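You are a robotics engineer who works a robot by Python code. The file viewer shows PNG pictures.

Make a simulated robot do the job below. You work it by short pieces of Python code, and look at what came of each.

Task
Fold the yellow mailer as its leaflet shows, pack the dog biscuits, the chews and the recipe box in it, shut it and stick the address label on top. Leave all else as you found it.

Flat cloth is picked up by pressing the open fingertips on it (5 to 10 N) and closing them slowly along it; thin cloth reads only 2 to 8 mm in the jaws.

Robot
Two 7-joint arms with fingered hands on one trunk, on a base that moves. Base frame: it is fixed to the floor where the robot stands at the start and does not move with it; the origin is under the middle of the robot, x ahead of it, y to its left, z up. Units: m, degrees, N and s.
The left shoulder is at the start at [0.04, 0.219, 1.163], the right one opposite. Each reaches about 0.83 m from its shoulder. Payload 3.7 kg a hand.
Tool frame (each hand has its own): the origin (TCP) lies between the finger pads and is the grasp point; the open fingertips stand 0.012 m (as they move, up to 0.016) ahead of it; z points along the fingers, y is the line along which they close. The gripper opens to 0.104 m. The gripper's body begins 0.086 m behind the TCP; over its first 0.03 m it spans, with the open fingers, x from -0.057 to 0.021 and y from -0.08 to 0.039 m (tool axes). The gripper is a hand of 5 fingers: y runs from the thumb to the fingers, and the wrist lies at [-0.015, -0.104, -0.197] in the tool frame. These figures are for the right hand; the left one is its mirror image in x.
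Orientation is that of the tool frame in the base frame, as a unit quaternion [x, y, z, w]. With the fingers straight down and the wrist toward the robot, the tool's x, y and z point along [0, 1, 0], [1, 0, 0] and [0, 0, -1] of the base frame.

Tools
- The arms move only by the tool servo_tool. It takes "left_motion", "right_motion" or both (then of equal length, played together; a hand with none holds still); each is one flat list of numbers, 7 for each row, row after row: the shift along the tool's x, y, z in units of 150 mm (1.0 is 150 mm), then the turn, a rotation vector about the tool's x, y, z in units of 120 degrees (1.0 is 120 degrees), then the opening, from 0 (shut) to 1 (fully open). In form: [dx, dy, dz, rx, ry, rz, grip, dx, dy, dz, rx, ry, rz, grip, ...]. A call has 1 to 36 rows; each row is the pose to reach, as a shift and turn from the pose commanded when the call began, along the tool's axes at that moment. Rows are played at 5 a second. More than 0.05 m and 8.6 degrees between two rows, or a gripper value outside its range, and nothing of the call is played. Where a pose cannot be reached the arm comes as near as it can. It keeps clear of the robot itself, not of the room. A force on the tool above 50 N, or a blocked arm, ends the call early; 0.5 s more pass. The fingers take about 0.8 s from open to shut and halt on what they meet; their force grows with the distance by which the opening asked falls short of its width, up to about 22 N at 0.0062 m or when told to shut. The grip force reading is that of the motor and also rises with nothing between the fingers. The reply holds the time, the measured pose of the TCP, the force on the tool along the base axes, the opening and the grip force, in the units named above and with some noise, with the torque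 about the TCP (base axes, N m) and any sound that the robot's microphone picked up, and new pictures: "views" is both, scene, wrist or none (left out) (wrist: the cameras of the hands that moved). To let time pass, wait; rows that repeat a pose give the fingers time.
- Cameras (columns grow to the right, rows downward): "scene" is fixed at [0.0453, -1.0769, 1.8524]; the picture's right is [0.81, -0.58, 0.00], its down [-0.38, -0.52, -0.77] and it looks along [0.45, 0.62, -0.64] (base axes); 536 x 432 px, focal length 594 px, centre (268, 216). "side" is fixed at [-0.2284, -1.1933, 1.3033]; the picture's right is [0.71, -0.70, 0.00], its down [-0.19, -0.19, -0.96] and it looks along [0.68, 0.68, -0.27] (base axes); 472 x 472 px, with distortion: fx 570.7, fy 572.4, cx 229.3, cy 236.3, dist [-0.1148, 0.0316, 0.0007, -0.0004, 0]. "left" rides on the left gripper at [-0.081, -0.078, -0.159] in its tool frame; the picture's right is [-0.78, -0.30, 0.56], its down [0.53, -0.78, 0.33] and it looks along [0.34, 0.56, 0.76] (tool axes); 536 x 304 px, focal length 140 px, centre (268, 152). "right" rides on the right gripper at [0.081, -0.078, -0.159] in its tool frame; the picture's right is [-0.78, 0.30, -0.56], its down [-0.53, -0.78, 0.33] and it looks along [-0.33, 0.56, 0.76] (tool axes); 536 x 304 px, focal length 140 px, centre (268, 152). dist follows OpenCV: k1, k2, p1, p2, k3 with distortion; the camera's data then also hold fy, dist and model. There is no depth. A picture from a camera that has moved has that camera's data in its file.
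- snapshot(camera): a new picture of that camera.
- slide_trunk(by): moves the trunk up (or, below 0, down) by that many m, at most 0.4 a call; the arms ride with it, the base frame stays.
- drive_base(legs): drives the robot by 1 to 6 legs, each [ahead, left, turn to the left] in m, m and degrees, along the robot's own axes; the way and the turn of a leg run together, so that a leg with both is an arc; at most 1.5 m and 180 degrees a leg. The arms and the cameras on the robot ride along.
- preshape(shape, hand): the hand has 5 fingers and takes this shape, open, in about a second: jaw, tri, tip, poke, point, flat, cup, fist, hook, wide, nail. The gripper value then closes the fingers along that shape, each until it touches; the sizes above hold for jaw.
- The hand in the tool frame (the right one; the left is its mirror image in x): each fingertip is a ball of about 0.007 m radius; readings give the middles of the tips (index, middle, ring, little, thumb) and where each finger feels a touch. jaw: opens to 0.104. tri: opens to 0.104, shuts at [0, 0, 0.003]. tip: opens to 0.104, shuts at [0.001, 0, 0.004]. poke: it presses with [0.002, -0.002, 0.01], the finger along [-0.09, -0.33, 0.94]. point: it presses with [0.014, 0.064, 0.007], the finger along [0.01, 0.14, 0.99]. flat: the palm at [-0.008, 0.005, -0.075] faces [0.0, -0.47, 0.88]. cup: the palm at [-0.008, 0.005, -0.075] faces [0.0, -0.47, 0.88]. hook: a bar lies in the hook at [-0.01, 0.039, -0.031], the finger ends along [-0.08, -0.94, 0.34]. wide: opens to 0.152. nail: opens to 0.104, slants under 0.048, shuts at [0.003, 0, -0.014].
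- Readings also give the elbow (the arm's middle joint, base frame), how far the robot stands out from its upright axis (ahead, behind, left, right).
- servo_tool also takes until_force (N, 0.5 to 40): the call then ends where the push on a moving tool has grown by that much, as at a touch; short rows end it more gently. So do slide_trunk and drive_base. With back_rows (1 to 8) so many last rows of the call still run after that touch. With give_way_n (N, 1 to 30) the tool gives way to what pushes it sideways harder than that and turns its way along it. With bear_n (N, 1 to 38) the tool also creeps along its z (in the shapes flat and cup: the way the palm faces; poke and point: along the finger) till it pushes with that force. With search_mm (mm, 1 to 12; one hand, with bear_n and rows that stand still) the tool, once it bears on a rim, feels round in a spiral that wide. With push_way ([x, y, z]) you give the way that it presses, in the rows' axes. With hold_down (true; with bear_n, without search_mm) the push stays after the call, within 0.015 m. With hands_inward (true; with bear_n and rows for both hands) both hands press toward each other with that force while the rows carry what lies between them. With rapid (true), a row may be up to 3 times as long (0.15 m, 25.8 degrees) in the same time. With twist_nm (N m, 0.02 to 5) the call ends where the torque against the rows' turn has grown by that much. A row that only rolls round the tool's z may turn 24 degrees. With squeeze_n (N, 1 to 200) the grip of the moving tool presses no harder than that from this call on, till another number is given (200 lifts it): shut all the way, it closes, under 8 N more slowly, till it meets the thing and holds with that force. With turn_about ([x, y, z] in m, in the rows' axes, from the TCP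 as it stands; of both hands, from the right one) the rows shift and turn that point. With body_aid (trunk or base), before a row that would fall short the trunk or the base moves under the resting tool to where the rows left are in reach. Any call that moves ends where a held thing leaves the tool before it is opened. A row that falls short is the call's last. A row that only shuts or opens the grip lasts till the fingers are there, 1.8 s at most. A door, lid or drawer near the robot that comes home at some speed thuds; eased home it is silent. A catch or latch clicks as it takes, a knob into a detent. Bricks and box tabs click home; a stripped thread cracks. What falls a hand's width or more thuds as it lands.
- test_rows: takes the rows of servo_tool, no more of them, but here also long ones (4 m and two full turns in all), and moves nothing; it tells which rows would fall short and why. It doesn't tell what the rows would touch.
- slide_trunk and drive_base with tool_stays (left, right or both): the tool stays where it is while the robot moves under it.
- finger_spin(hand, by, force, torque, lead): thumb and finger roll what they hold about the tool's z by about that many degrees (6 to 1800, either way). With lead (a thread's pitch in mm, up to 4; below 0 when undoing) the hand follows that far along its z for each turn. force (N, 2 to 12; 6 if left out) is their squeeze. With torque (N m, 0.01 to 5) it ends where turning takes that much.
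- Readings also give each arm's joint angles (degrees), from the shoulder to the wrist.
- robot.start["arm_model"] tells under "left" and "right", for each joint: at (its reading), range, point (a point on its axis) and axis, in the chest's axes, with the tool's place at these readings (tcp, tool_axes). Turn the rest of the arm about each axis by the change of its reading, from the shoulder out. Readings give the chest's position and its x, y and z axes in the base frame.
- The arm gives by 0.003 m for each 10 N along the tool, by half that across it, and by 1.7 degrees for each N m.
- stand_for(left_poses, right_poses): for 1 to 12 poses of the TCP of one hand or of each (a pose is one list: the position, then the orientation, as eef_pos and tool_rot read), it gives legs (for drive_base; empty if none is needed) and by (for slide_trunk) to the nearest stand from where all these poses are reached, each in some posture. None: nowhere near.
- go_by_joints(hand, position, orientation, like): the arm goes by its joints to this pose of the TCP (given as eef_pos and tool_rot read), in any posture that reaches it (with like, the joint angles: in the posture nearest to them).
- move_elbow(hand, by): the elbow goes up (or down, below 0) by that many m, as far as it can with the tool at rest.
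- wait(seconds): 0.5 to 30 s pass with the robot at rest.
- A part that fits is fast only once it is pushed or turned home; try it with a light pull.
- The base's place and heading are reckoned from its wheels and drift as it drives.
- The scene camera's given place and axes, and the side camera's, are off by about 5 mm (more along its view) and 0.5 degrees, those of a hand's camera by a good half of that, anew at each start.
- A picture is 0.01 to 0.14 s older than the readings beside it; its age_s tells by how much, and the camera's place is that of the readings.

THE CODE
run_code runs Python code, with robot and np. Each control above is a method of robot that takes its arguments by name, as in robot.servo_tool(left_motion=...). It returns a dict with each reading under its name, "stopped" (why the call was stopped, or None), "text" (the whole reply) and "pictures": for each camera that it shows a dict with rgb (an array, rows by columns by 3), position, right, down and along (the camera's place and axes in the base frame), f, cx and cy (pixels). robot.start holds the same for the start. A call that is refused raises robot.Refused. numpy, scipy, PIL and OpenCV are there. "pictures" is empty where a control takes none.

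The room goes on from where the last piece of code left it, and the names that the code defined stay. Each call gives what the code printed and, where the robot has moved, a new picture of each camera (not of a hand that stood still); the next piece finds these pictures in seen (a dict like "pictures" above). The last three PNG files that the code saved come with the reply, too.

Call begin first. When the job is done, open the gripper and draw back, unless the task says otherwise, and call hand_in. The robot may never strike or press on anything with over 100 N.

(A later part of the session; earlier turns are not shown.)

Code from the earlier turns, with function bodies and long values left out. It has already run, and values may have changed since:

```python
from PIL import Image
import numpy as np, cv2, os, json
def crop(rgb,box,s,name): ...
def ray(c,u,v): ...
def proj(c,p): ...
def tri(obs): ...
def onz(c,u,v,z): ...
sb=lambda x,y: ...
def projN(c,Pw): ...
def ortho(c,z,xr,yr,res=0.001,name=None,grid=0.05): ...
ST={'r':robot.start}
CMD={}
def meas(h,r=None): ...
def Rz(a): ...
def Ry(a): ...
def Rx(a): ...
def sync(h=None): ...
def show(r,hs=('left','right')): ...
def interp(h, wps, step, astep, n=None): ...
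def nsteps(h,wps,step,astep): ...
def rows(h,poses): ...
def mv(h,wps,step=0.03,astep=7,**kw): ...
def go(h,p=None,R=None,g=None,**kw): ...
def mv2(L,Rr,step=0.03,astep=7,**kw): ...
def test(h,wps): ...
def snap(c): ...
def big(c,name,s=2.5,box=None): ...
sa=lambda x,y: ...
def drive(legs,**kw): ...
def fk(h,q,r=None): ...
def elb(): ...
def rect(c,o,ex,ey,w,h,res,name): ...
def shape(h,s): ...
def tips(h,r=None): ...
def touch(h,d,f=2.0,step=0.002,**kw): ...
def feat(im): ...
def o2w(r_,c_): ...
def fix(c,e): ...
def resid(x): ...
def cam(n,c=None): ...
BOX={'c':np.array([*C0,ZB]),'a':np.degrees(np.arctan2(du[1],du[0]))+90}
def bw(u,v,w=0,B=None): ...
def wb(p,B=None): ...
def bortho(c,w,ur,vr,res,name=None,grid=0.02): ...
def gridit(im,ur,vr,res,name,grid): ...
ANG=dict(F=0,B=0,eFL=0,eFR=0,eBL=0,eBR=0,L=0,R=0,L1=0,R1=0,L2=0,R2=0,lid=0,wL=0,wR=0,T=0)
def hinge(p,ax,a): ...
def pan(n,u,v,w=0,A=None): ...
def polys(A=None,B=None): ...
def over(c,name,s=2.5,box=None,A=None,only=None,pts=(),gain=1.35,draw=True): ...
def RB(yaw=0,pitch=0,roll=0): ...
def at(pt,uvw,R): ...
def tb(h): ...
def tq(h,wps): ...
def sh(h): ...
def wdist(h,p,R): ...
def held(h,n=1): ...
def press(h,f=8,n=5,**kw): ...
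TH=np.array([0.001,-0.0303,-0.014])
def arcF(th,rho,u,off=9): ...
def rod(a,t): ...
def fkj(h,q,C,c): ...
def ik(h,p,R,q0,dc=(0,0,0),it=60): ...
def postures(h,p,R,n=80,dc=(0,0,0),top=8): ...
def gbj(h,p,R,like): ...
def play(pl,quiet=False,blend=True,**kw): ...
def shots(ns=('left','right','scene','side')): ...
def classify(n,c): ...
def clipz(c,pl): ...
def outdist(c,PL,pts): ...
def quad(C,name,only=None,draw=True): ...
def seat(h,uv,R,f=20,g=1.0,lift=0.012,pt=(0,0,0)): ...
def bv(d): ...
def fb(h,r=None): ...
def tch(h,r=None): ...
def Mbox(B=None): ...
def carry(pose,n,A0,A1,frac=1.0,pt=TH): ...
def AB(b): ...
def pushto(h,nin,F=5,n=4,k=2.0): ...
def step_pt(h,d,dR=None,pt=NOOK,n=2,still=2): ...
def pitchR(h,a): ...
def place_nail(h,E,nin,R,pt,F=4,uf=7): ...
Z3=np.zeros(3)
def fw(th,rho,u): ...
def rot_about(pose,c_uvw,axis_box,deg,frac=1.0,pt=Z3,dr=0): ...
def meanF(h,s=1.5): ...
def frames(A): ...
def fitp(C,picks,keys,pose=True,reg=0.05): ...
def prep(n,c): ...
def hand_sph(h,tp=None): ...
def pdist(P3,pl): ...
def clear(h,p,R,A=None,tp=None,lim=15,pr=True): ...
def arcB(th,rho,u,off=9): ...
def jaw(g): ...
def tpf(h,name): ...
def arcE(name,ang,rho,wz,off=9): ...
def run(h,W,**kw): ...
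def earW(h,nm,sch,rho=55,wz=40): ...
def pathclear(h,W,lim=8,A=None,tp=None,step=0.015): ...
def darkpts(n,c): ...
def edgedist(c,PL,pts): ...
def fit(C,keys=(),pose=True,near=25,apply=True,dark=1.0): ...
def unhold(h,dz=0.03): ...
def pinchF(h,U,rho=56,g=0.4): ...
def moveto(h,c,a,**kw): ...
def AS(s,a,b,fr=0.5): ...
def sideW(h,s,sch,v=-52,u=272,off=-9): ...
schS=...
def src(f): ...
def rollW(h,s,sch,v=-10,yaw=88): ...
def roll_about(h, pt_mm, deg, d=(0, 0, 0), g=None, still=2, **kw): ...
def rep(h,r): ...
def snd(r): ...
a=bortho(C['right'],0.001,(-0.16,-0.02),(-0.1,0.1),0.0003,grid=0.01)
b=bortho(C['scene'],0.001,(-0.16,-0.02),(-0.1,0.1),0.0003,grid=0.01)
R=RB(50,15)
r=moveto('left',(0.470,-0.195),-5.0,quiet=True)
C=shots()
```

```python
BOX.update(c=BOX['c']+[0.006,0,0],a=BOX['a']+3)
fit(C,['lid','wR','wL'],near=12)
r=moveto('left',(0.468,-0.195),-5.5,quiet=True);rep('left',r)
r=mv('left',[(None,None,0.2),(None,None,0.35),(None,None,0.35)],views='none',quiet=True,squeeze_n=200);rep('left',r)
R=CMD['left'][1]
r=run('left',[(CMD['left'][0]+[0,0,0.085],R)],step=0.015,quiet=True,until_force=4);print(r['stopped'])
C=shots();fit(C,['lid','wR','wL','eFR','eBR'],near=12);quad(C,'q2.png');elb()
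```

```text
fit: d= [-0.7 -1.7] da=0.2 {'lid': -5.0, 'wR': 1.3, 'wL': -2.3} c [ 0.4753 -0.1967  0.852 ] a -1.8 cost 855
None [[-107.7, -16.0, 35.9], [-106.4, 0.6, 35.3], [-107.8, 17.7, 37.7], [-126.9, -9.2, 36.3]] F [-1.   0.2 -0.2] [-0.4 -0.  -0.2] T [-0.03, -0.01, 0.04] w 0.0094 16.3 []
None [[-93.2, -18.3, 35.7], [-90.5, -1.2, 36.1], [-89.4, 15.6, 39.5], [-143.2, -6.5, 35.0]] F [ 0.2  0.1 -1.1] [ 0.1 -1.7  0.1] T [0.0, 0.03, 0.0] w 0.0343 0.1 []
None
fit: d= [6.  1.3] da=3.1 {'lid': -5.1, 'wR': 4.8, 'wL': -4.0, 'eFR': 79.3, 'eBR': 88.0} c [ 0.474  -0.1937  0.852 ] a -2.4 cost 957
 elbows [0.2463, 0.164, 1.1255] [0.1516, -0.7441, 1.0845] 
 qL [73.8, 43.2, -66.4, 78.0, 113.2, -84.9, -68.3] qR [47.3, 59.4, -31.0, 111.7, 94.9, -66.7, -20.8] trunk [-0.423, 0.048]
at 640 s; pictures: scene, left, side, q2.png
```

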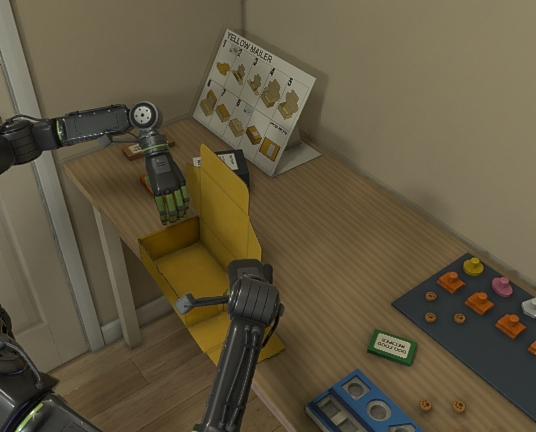

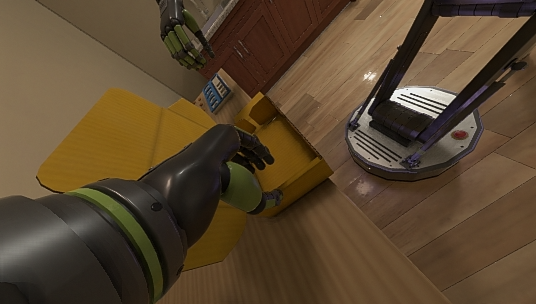

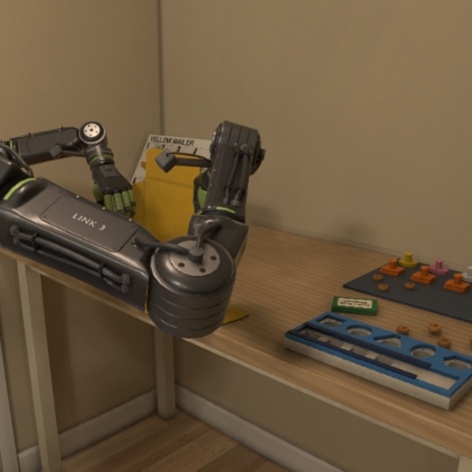

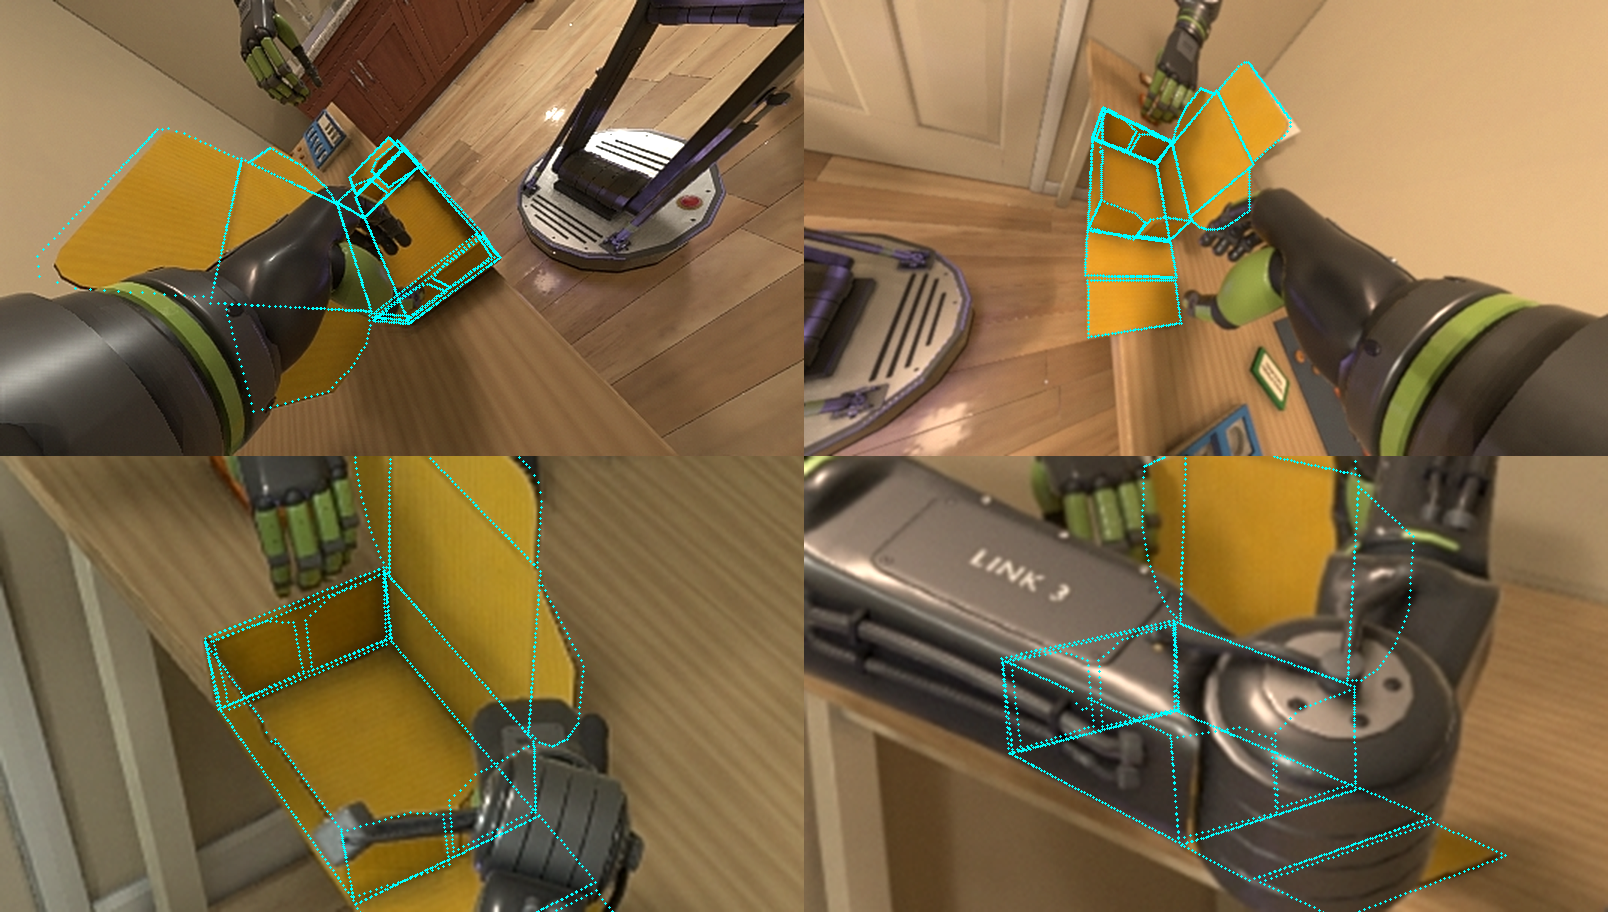

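```python
print(ST['r']['robot x, y, heading'])
drive([[-0.0,0.06,0]])
R=RB(-80,0)
W0=[(at(Z3,(-58,-5,130),R),R,0.38),(at(Z3,(-58,-2,60),R),R,0.38)]
pathclear('left',W0,tp=tpf('left',0.38))
r=run('left',W0,step=0.02,quiet=True,until_force=5);print(r['stopped'])
seat('left',(-58,-2),R,f=22,g=0.38,lift=0)
C=shots();fit(C,['lid','wR','wL','eFR','eBR'],near=12);quad(C,'q2.png');elb()
```

```text
[-0.0281, -0.2591, 0.2]
t=642.0 stop=None
 l p=[ 0.4697 -0.0164  0.9769] dp=[0. 0. 0.] dA=0.0 F=[-0.4, -0.2, -1.1] T=[-0.02, -0.02, 0.01] w=0.0343 gf=0.0
 r p=[ 0.4369 -0.3935  1.0417] dp=[0. 0. 0.] dA=0.0 F=[0.1, 0.8, 0.3] T=[0.03, 0.01, -0.03] w=0.0412 gf=0.0
[-0.0264, -0.1971, 0.5] [0.591, 0.326, 0.499, 0.565] elbows [0.2491, 0.2249, 1.1255] [0.1497, -0.6864, 1.0835]
path {}
None
t=653.5 stop=None
 l p=[ 0.4756 -0.1377  0.8649] dp=[0. 0. 0.] dA=0.0 F=[-3.6, 1.5, 23.3] T=[0.41, 0.17, 0.04] w=0.0396 gf=0.1
  | left_touch: [[-0.0096, 0.0272, 0.0118], [0.0065, 0.0251, 0.0118], -, -, [-0.0044, -0.0319, 0.012]]
  | left joints allow a turn about the tool's z of: [120.0, -200.0]
[[-29.1  -1.5   8.8]
 [-32.5  15.1   9.3]
 [-35.5  32.1  13.4]
 [-35.   45.7  24.8]
 [-82.7  -6.5   9.9]]
fit: d= [1.7 0.6] da=-0.8 {'lid': -4.7, 'wR': 4.8, 'wL': -0.4, 'eFR': 76.7, 'eBR': 88.1} c [ 0.4757 -0.1931  0.852 ] a -3.2 cost 913
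 elbows [0.2657, 0.1747, 1.079] [0.151, -0.6854, 1.0834] 
 qL [66.1, 32.3, -76.0, 83.1, 92.6, -58.2, -40.6] qR [47.3, 59.2, -31.1, 111.4, 94.8, -66.6, -20.6] trunk [-0.424, 0.048]
at 654 s; pictures: scene, right, left, side, q2.png
```

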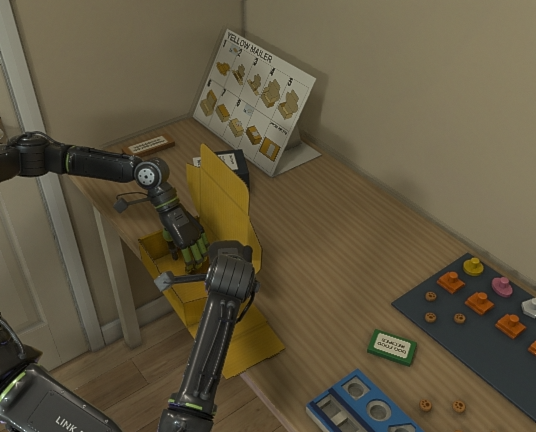

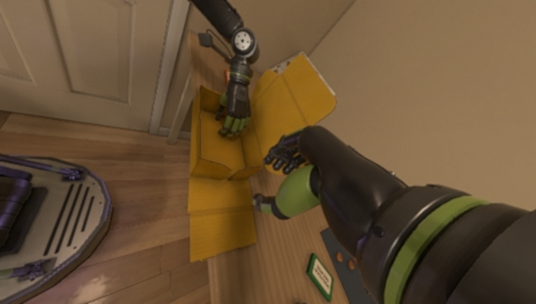

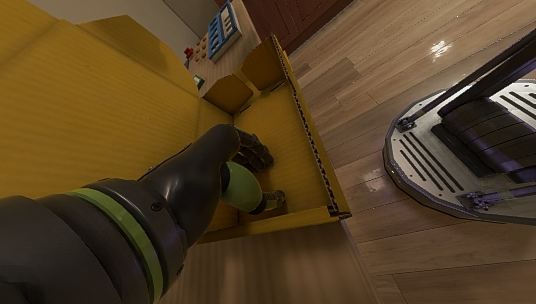

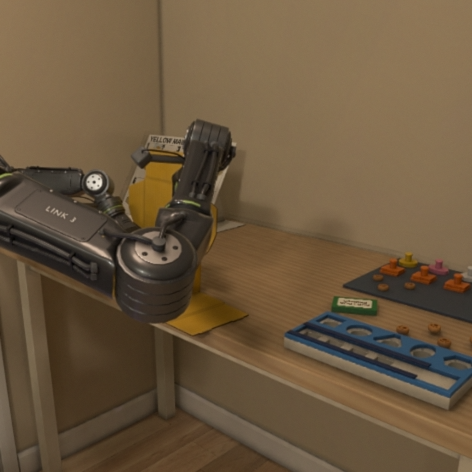

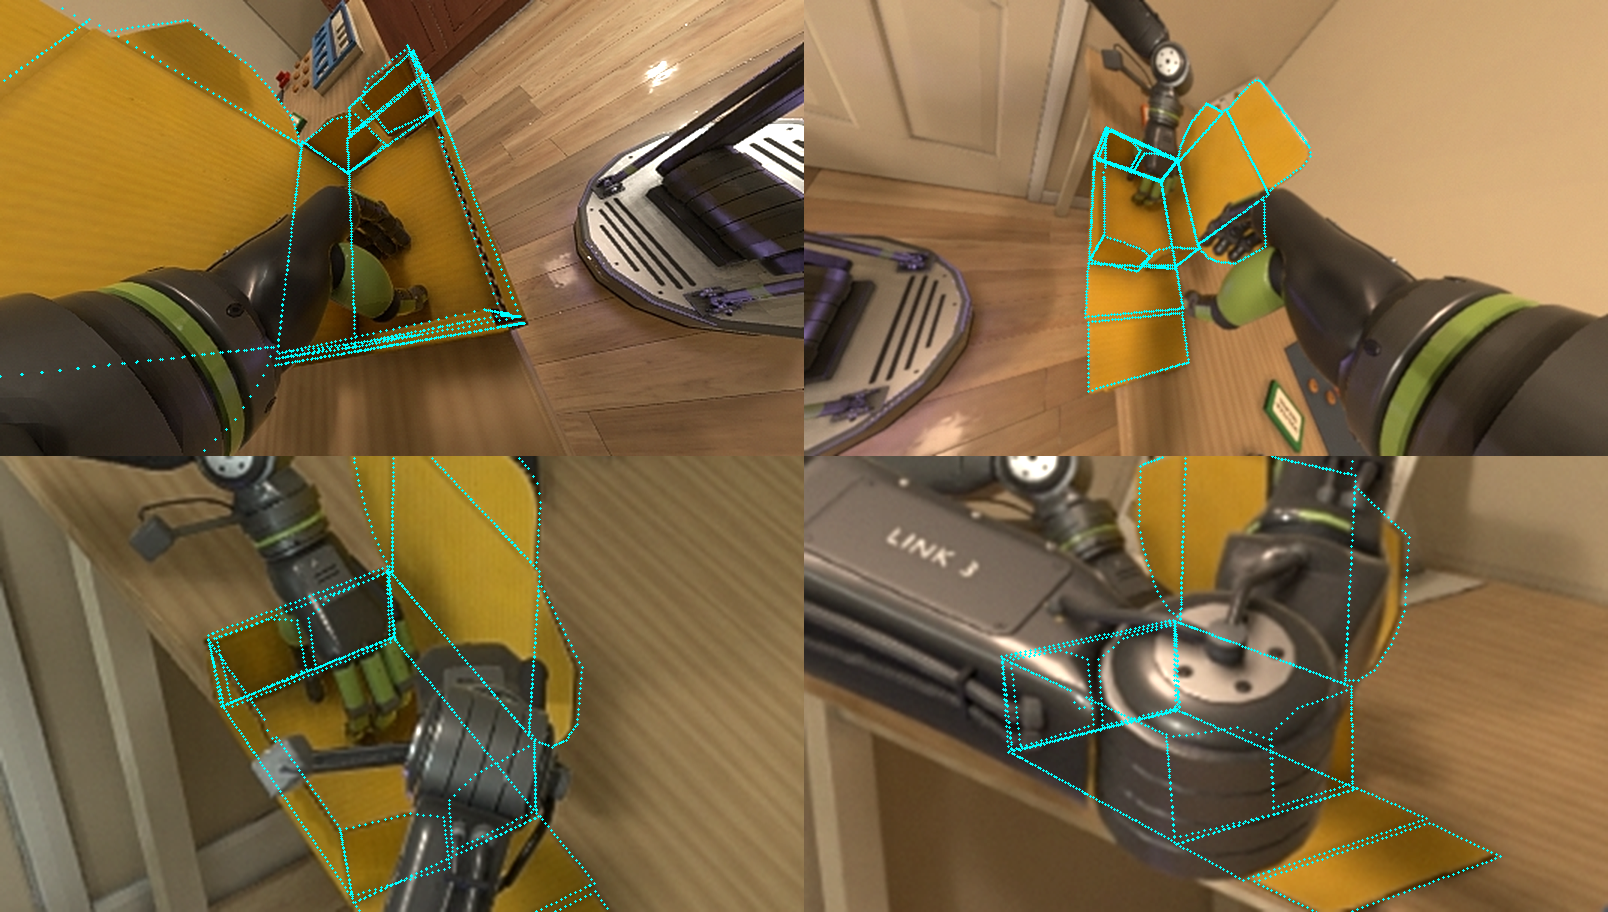

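```python
ANG.update(wR=8)
R=RB(25,52)
TIPR=np.array([-0.003,0.007,0.004])
W0=[(at(TIPR,(165,20,150),R),R,0.0),(at(TIPR,(160,58,140),R),R,0.0)]
pathclear('right',W0,tp=tpf('right',0.0))
r=run('right',W0,step=0.02,quiet=True,until_force=4);print(r['stopped']);elb()
for uv in ((160,75),(158,90),(155,103),(152,113)):
    r=run('right',[(at(TIPR,(*uv,140),R),R,0.0)],step=0.005,quiet=True,until_force=5,blend=False);print(r['stopped'],tb('right')[:3].tolist(),fb('right'),fb('left'),tch('right'))
C=shots();quad(C,'q2.png')
```

```text
path {'wR': ('t2', 4)}
None
 elbows [0.2653, 0.1726, 1.0796] [0.0746, -0.5805, 0.9198] 
 qL [65.9, 32.4, -75.9, 83.2, 92.8, -58.0, -40.8] qR [8.9, 31.6, -15.2, 119.2, 18.2, -27.1, 16.7] trunk [-0.424, 0.048]
None [[156.8, 74.2, 139.5], [168.7, 76.9, 136.7], [185.7, 81.4, 139.3]] [0.5 0.5 0.8] [-1.  -1.4 21.7] -
None [[154.4, 88.9, 139.0], [167.2, 91.8, 135.7], [183.3, 96.1, 138.8]] [ 0.2 -1.3 -0.9] [-1.  -0.7 20.6] -
None [[151.0, 100.5, 140.4], [163.4, 104.6, 138.6], [180.5, 108.8, 140.8]] [ 1.1 -2.9 -0.1] [-1.3 -0.7 19.6] -
None [[148.2, 110.7, 139.1], [160.0, 114.1, 137.2], [177.1, 118.4, 139.3]] [ 1.7 -1.6 -0.3] [-0.7 -0.5 20.9] -
at 663 s; pictures: scene, right, side, q2.png
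```

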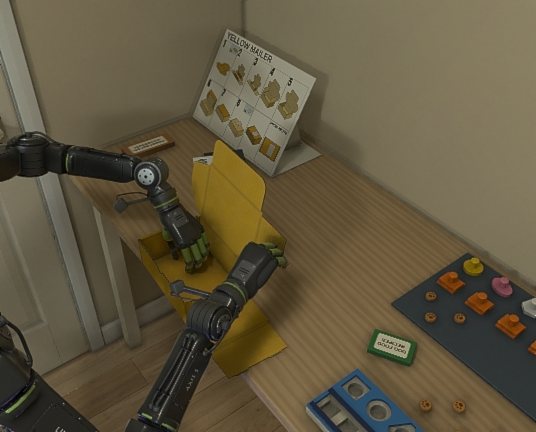

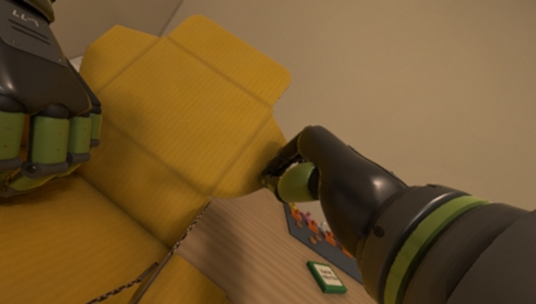

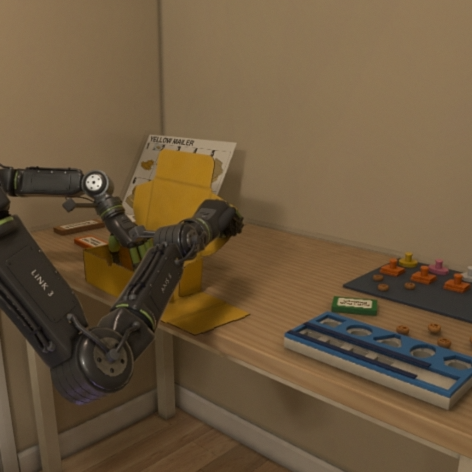

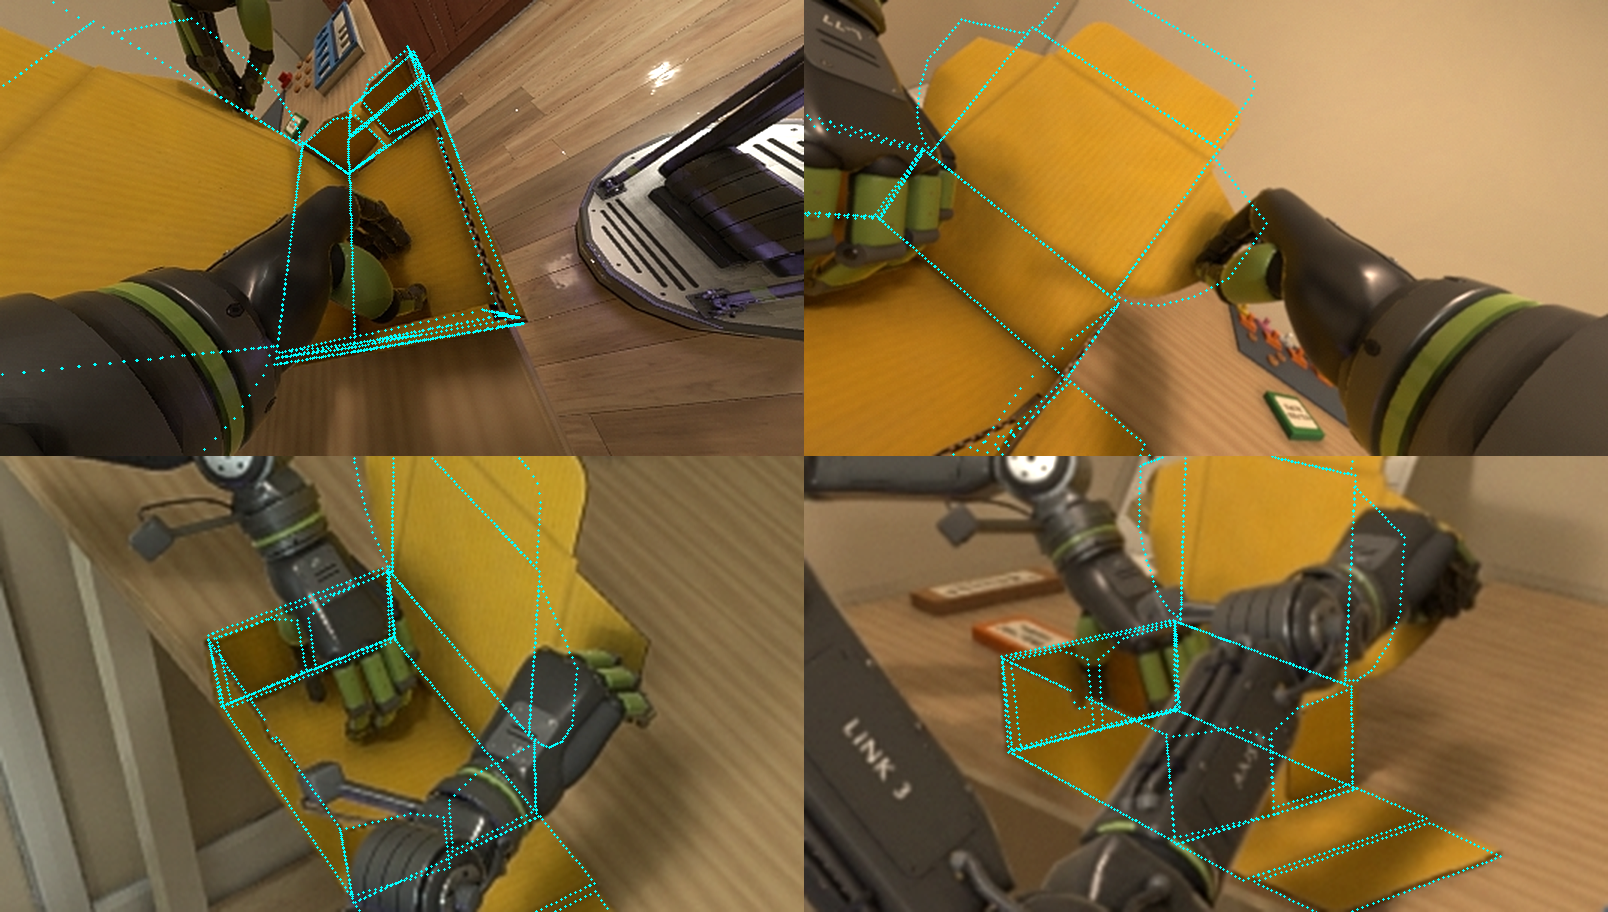

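```python
robot.wait(seconds=1)
R=CMD['right'][1]
R2=RB(60,35)
r=run('right',[(at(TIPR,(165,50,150),R),R,0.0),(at(TIPR,(230,-10,160),R2),R2,0.0)],step=0.015,quiet=True,until_force=4);print(r['stopped']);elb()
ANG.update(lid=-9,wR=-3)
C=shots();fit(C,['lid','wR','wL','eFR','eBR'],near=14);quad(C,'q2.png')
```

```text
None
 elbows [0.2644, 0.1751, 1.077] [0.0796, -0.6876, 1.0331] 
 qL [66.0, 32.4, -75.9, 83.1, 92.7, -58.1, -40.8] qR [16.9, 58.5, -8.7, 108.3, 109.1, -50.3, -45.8] trunk [-0.424, 0.048]
fit: d= [ 0.5 -0.1] da=0.4 {'lid': -8.7, 'wR': -14.6, 'wL': -2.0, 'eFR': 78.5, 'eBR': 88.1} c [ 0.4762 -0.1932  0.852 ] a -2.8 cost 742
at 672 s; pictures: scene, right, side, q2.png
```

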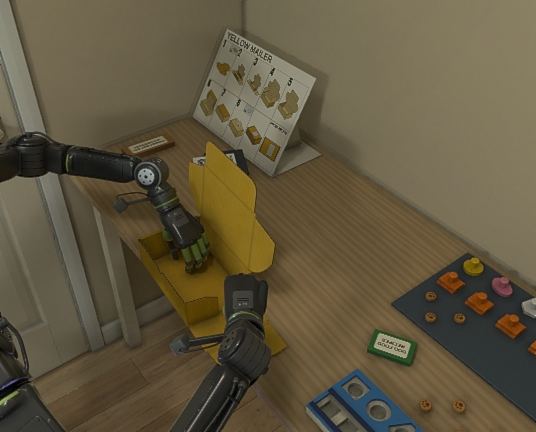

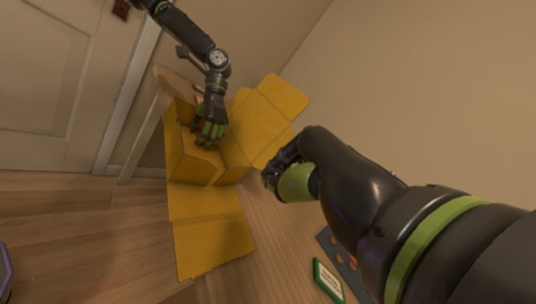

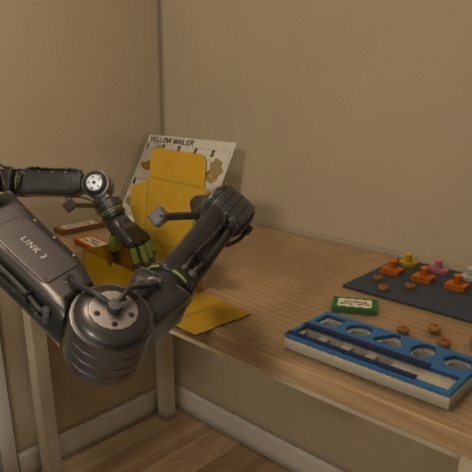

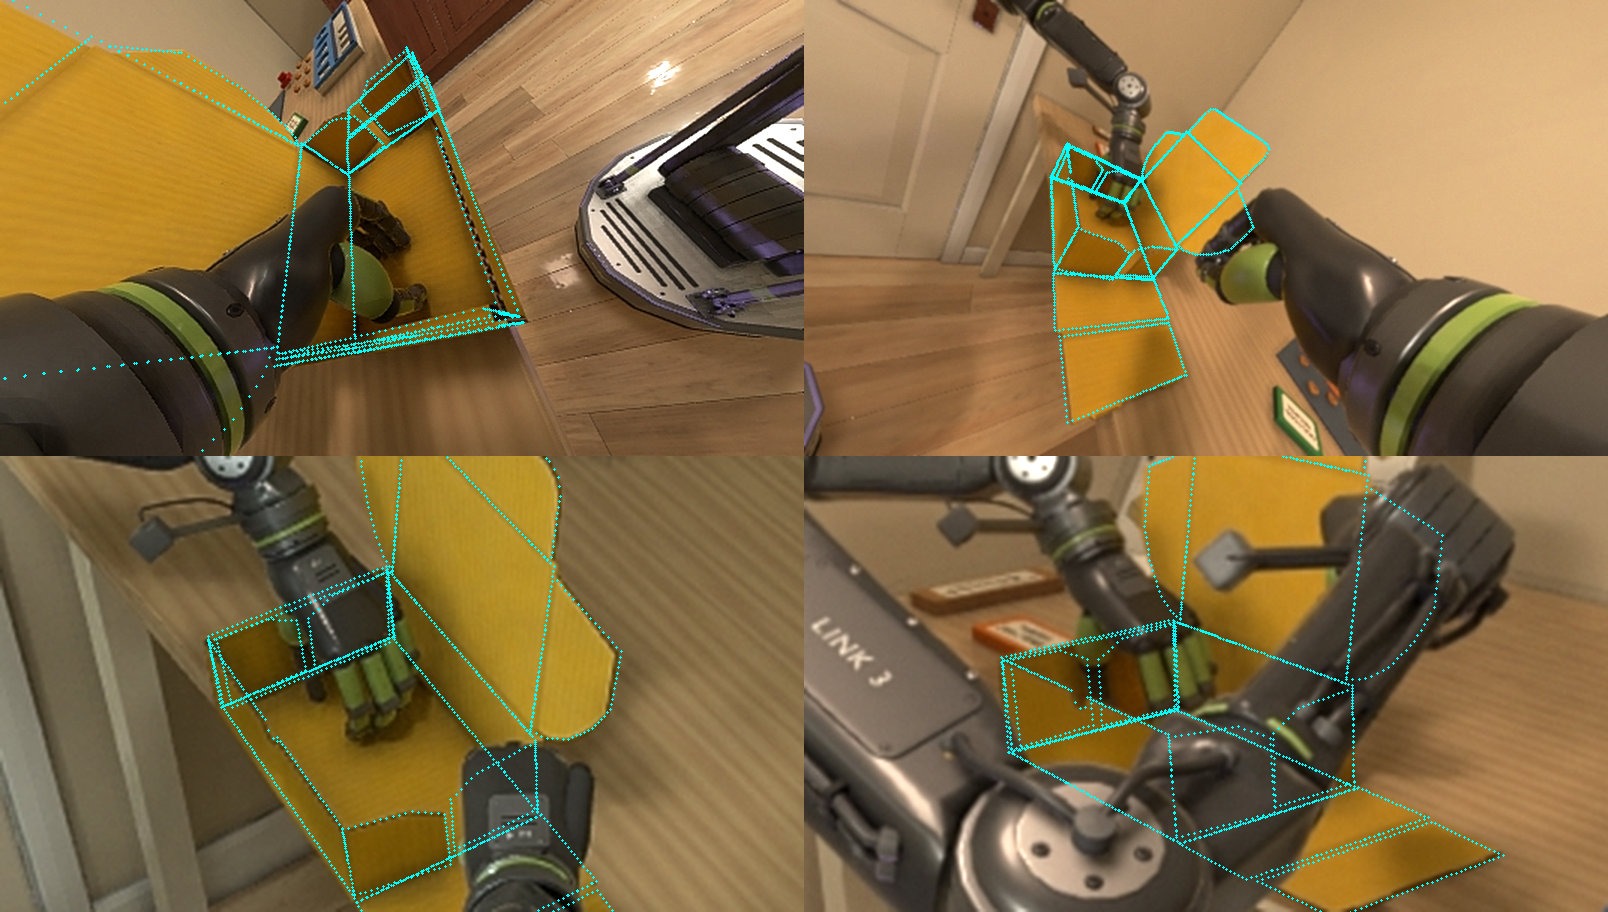

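```python
shape('right','nail')
R=RB(80,35)
r=run('right',[(at(Z3,(200,-30,120),R),R,0.45)],step=0.02,quiet=True,until_force=4)
r=mv('right',[(None,None,0.45)]*2,views='none',quiet=True)
tpN=np.array(ST['r']['right_fingertips']);print(tpN)
INX=tpN[0]
We=[(at(INX,(160,-25,48),R),R)]+[(at(INX,pan('eFR',115+52,-77-45,-9,dict(ANG,eFR=e))*1000,R),R) for e in (78,95,110,122)]
for w,e in zip(We,(78,78,95,110,122)):
    print(np.round(wb(w[0]+R.apply(INX))*1000));clear('right',*w,A=dict(ANG,eFR=e),lim=10)
print(tq('right',We))
```

```text
nail 0.0925 [[0.0011, 0.0531, 0.0047], [-0.0086, -0.0045, -0.0442], [-0.0246, -0.0068, -0.0527], [-0.0353, -0.009, -0.0594], [-0.0003, -0.0537, 0.0032]]
[[ 0.0014  0.0297 -0.0136]
 [-0.0089 -0.0032 -0.047 ]
 [-0.0252 -0.0065 -0.056 ]
 [-0.0372 -0.0078 -0.0614]
 [ 0.0013 -0.0309 -0.014 ]]
[160. -25.  48.]
{'R1': ('t4', 8), 'R2': ('t4', 7), 'table': ('t4', 9)}
[135. -30.  47.]
{'eFR': ('f0', 0), 'R': ('t4', 5), 'table': ('t4', 7)}
[119. -26.  47.]
{'eFR': ('f0', 0), 'R': ('t4', 5), 'table': ('t4', 7)}
[106. -27.  47.]
{'eBR': ('f3', 6), 'eFR': ('f0', 0), 'R': ('t4', 5), 'table': ('t4', 7)}
[ 95. -30.  47.]
{'eBR': ('f3', 1), 'eFR': ('f0', 0), 'R': ('t4', 5), 'table': ('t4', 7)}
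every row is in reach
at 677 s; pictures: scene, right, side
```

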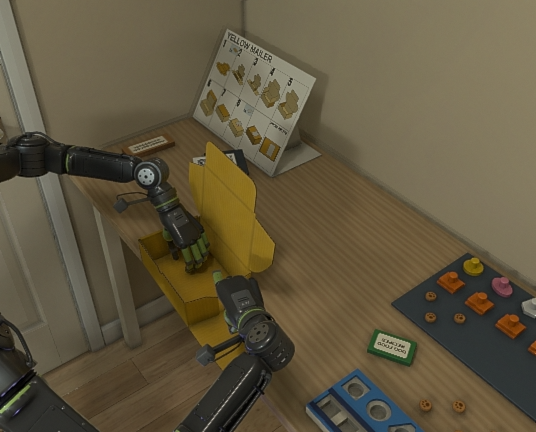

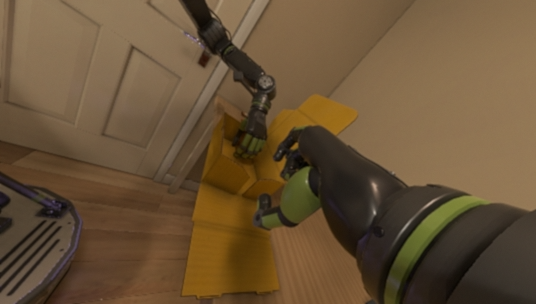

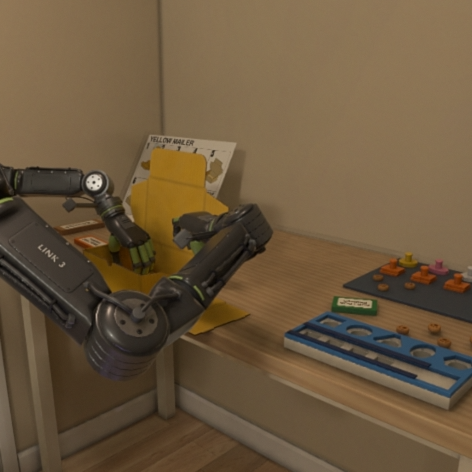

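```python
R=RB(84,22)
We=[(at(INX,(160,-28,54),R),R)]+[(at(INX,pan('eFR',115+48,-77-54,-9,dict(ANG,eFR=e))*1000,R),R) for e in (78,95,110,122)]
for w,e in zip(We,(78,78,95,110,122)):
    clear('right',*w,A=dict(ANG,eFR=e),lim=10)
r=run('right',We[:1],step=0.015,quiet=True,until_force=4);print(r['stopped'])
for w in We[1:]:
    r=run('right',[w],step=0.005,quiet=True,until_force=5,blend=False);print(r['stopped'],tb('right')[0].tolist(),fb('right'),fb('left'),tch('right'))
C=shots();quad(C,'q.png',draw=False)
robot.wait(seconds=1.5)
R2=RB(88,28)
r=run('right',[We[0],(at(TH,(300,-55,45),R2),R2)],step=0.015,quiet=True,until_force=4);print(r['stopped']);elb()
ANG.update(eFR=90)
C=shots();fit(C,['eFR','eBR','F'],near=10);quad(C,'q2.png')
```

```text
{}
{'eFR': ('f0', -3)}
{'eFR': ('f0', -3)}
{'eFR': ('f0', -3)}
{'eFR': ('f0', -3)}
None
None [134.2, -34.3, 55.8] [0.4 0.6 0.7] [-1.1 -0.6 21.3]  [[0.0013, 0.0535, -0.0205], -, -, -, -]
None [119.1, -29.8, 57.1] [ 0.1  0.  -0.2] [-0.9 -2.3 22.1]  [[0.004, 0.0536, -0.0214], -, -, -, -]
None [106.3, -31.9, 56.6] [ 1.4 -0.4 -0.2] [-0.5 -1.7 22.6]  [[0.0043, 0.0521, -0.0188], -, -, -, -]
None [98.6, -33.6, 56.2] [ 0.5  0.3 -0.2] [-1.3 -1.7 22.5]  [[0.0051, 0.0488, -0.0182], -, -, -, -]
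None
 elbows [0.2691, 0.1745, 1.0786] [0.118, -0.6635, 1.0089] 
 qL [65.9, 32.4, -75.9, 83.0, 92.7, -58.0, -40.9] qR [25.0, 51.5, -19.7, 83.3, 118.0, -81.6, -80.1] trunk [-0.424, 0.048]
fit: d= [-1.2  0.5] da=0.1 {'eFR': 95.0, 'eBR': 77.3, 'F': 89.9} c [ 0.4751 -0.1927  0.852 ] a -2.7 cost 482
at 694 s; pictures: scene, right, side, q.png, q2.png
```

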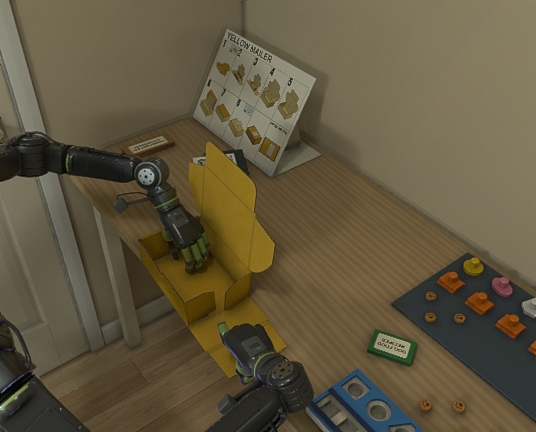

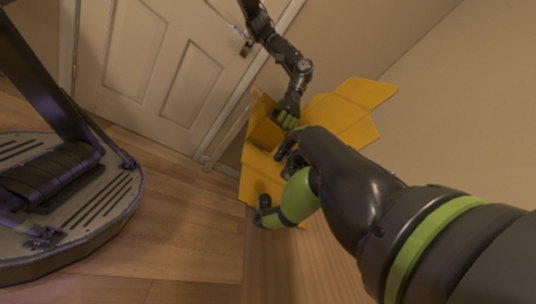

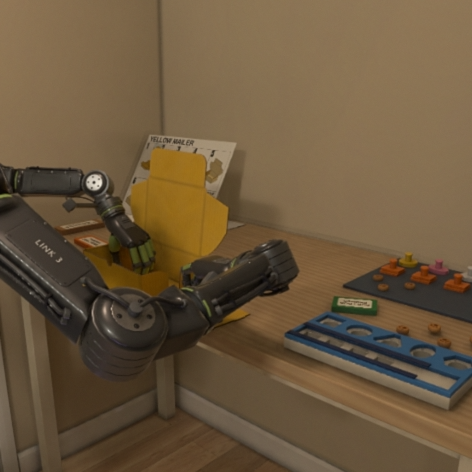

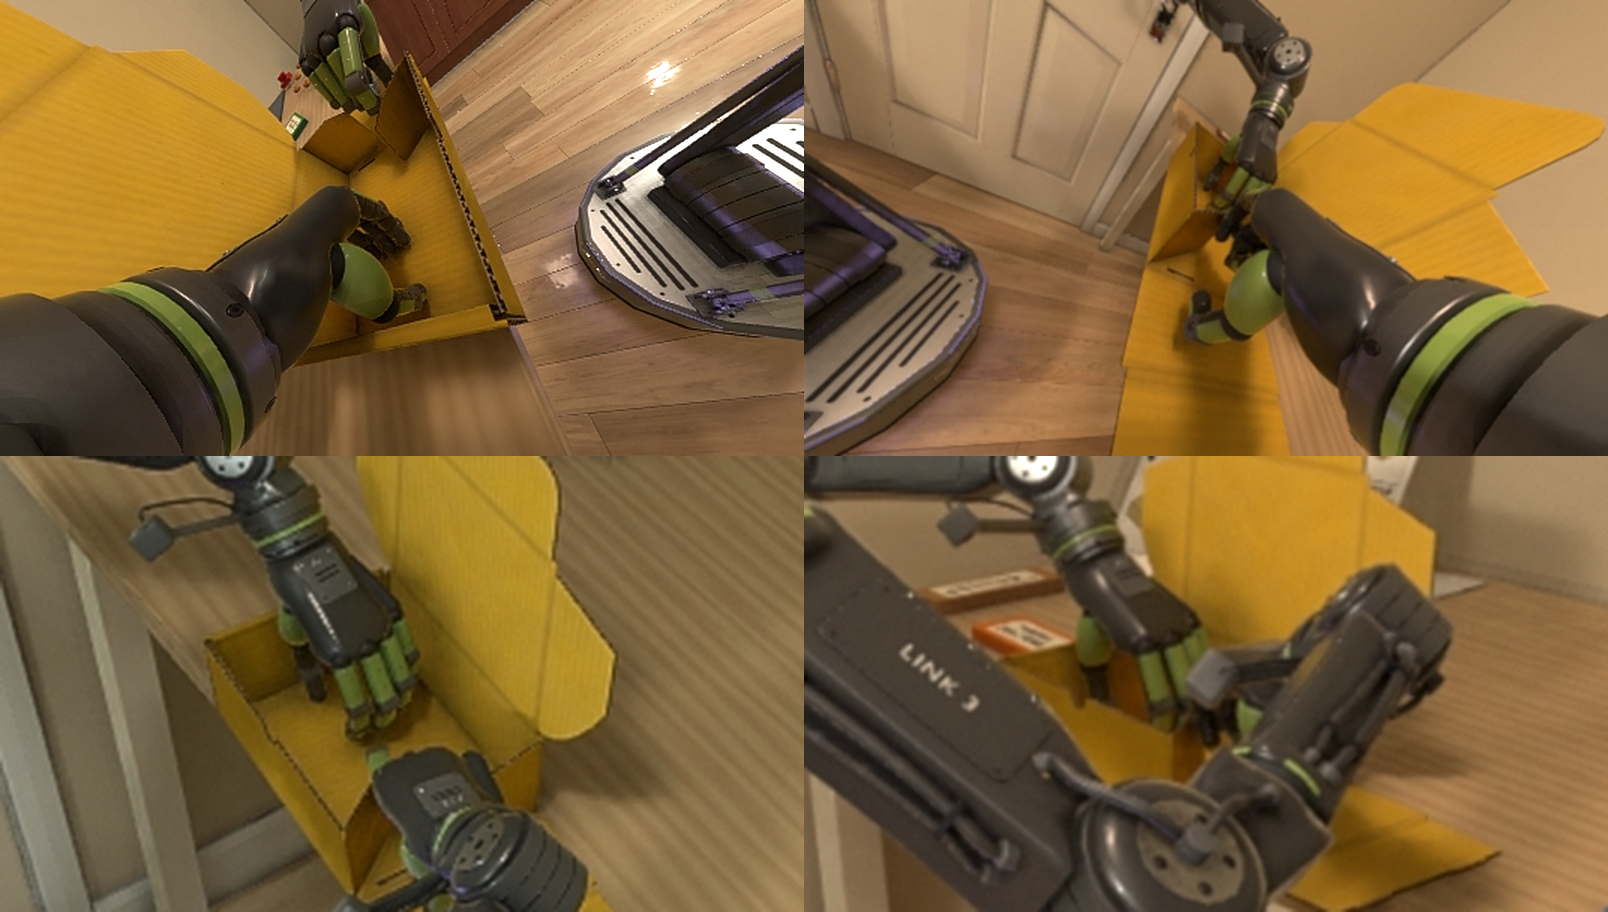

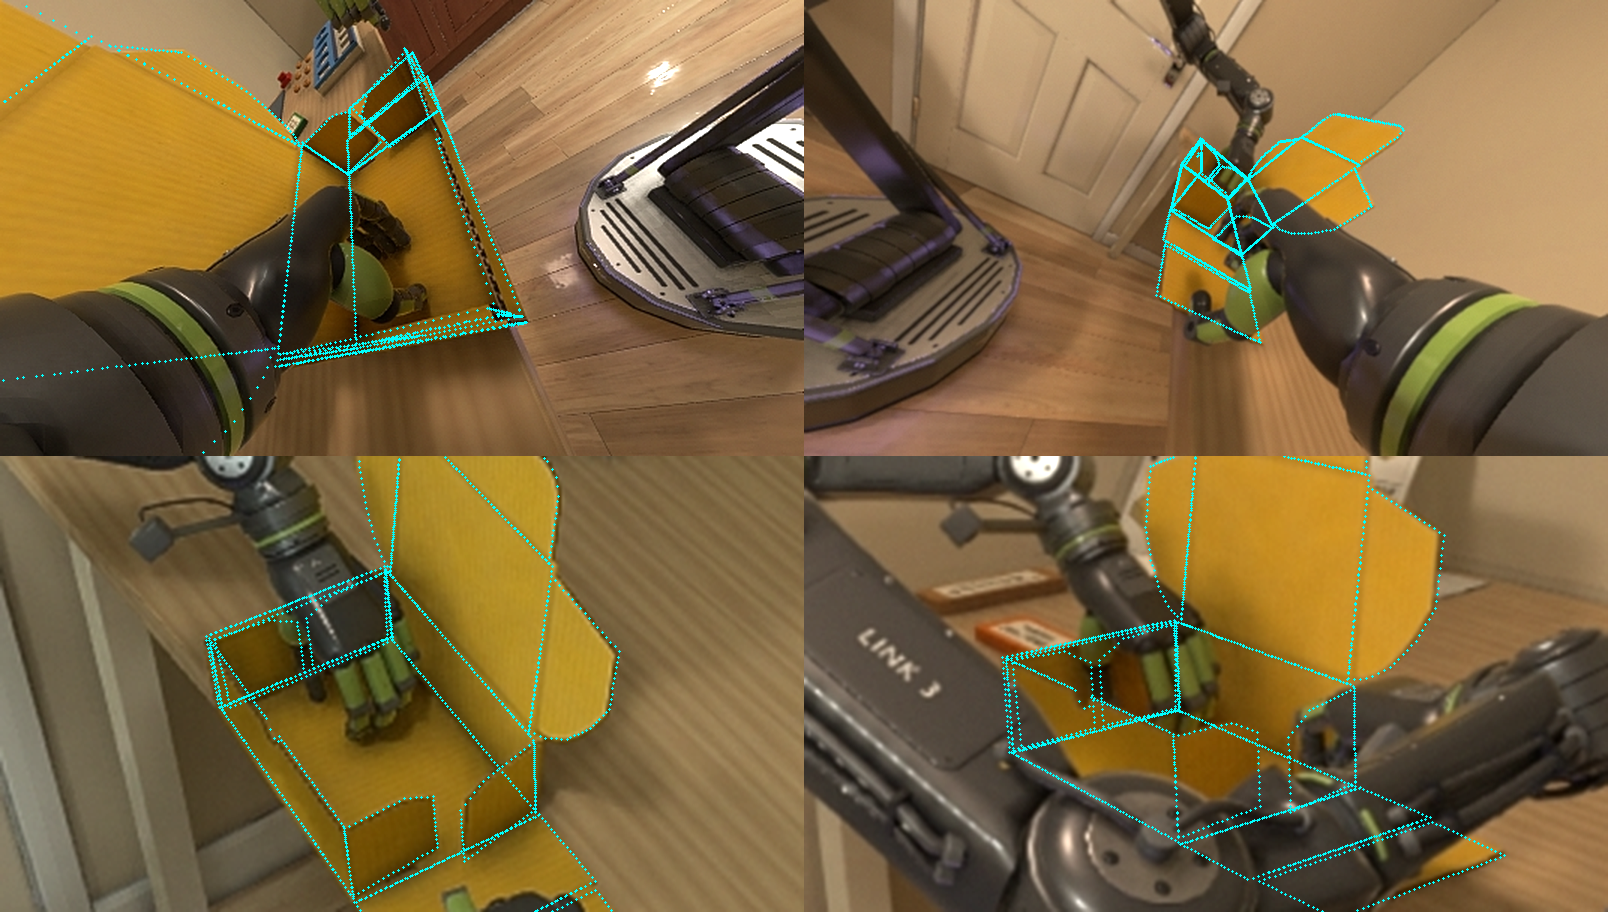

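```python
for yaw in (70,80,90):
    R=RB(yaw,22)
    We=[(at(INX,(165,22,54),R),R)]+[(at(INX,pan('eBR',115+52,77+54,-9,dict(ANG,eBR=e))*1000,R),R) for e in (77,95,108,118)]
    print(yaw)
    for w,e in zip(We,(77,77,95,108,118)):
        clear('right',*w,A=dict(ANG,eBR=e),lim=10)
```

```text
70
{}
{'eBR': ('f0', -3)}
{'eBR': ('f0', -4)}
{'eBR': ('f0', -4)}
{'B': ('f3', 8), 'eBR': ('f0', -4), 'wR': ('f3', 9)}
80
{}
{'eBR': ('f0', -4)}
{'eBR': ('f0', -4)}
{'B': ('f3', 8), 'eBR': ('f0', -4), 'wR': ('f3', 8)}
{'B': ('f3', 3), 'lid': ('f3', 5), 'eBR': ('f0', -3), 'wR': ('f3', 3)}
90
{}
{'eBR': ('f0', -4), 'wR': ('f3', 8)}
{'eBR': ('f0', -4), 'wR': ('f3', 7)}
{'B': ('f3', 3), 'lid': ('f3', 5), 'eBR': ('f0', -3), 'wR': ('f3', 4)}
{'B': ('f3', 1), 'lid': ('f3', -1), 'eBR': ('f0', -3), 'wR': ('f3', -1)}
at 694 s; pictures: none, as the robot has not moved
```

```python
R=RB(70,22)
We=[(at(INX,(165,22,54),R),R)]+[(at(INX,pan('eBR',115+52,77+54,-9,dict(ANG,eBR=e))*1000,R),R) for e in (77,95,108,116)]
r=run('right',We[:1],step=0.015,quiet=True,until_force=4);print(r['stopped'])
for w in We[1:]:
    r=run('right',[w],step=0.005,quiet=True,until_force=5,blend=False);print(r['stopped'],tb('right')[0].tolist(),fb('right'),fb('left'),tch('right'))
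robot.wait(seconds=1.5)
R2=RB(88,28)
r=run('right',[We[0],(at(TH,(305,-55,45),R2),R2)],step=0.015,quiet=True,until_force=4);print(r['stopped']);elb()
ANG.update(eBR=88)
C=shots();fit(C,['eFR','eBR','F'],near=10);quad(C,'q2.png')
W=sideW('right','R',schS,v=-55)
W0=[(at(TH,(300,-55,-11),R2),R2),(at(TH,(272,-55,-11),R2),R2)]
print(tq('right',W0+W));pathclear('right',W0)
print(np.round(bw(0.272,-0.055,0),3),np.round(bw(0.33,-0.055,0),3))
```

```text
None
None [134.5, 28.7, 53.5] [-1.3  1.   1.2] [-0.8 -1.7 21.2]  [[0.0025, 0.0549, -0.0233], -, -, -, -]
None [117.9, 25.4, 53.6] [0.9 0.  0.3] [-0.8 -1.5 22. ]  [[0.0, 0.0553, -0.0223], -, -, -, -]
None [108.2, 26.1, 54.0] [ 1.1 -0.2 -0.3] [-0.9 -1.6 21.4]  [[-0.0007, 0.0527, -0.0202], -, -, -, -]
None [100.9, 27.8, 54.4] [ 1.2 -0.3  0.4] [-0.6 -1.1 22. ]  [[-0.0013, 0.0523, -0.0177], -, -, -, -]
None
 elbows [0.2691, 0.1745, 1.0786] [0.1144, -0.6614, 1.0103] 
 qL [65.9, 32.4, -75.9, 83.0, 92.7, -58.0, -40.9] qR [24.8, 51.1, -19.0, 82.4, 117.8, -82.8, -80.5] trunk [-0.424, 0.048]
fit: d= [0.1 0.1] da=-0.0 {'eFR': 94.3, 'eBR': 90.6, 'F': 89.9} c [ 0.4751 -0.1926  0.852 ] a -2.7 cost 463
every row is in reach
path {'table': ('th', 5), 'R2': ('th', -7)}
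[ 0.407 -0.462  0.852] [ 0.405 -0.52   0.852]
at 713 s; pictures: scene, right, side, q2.png
```

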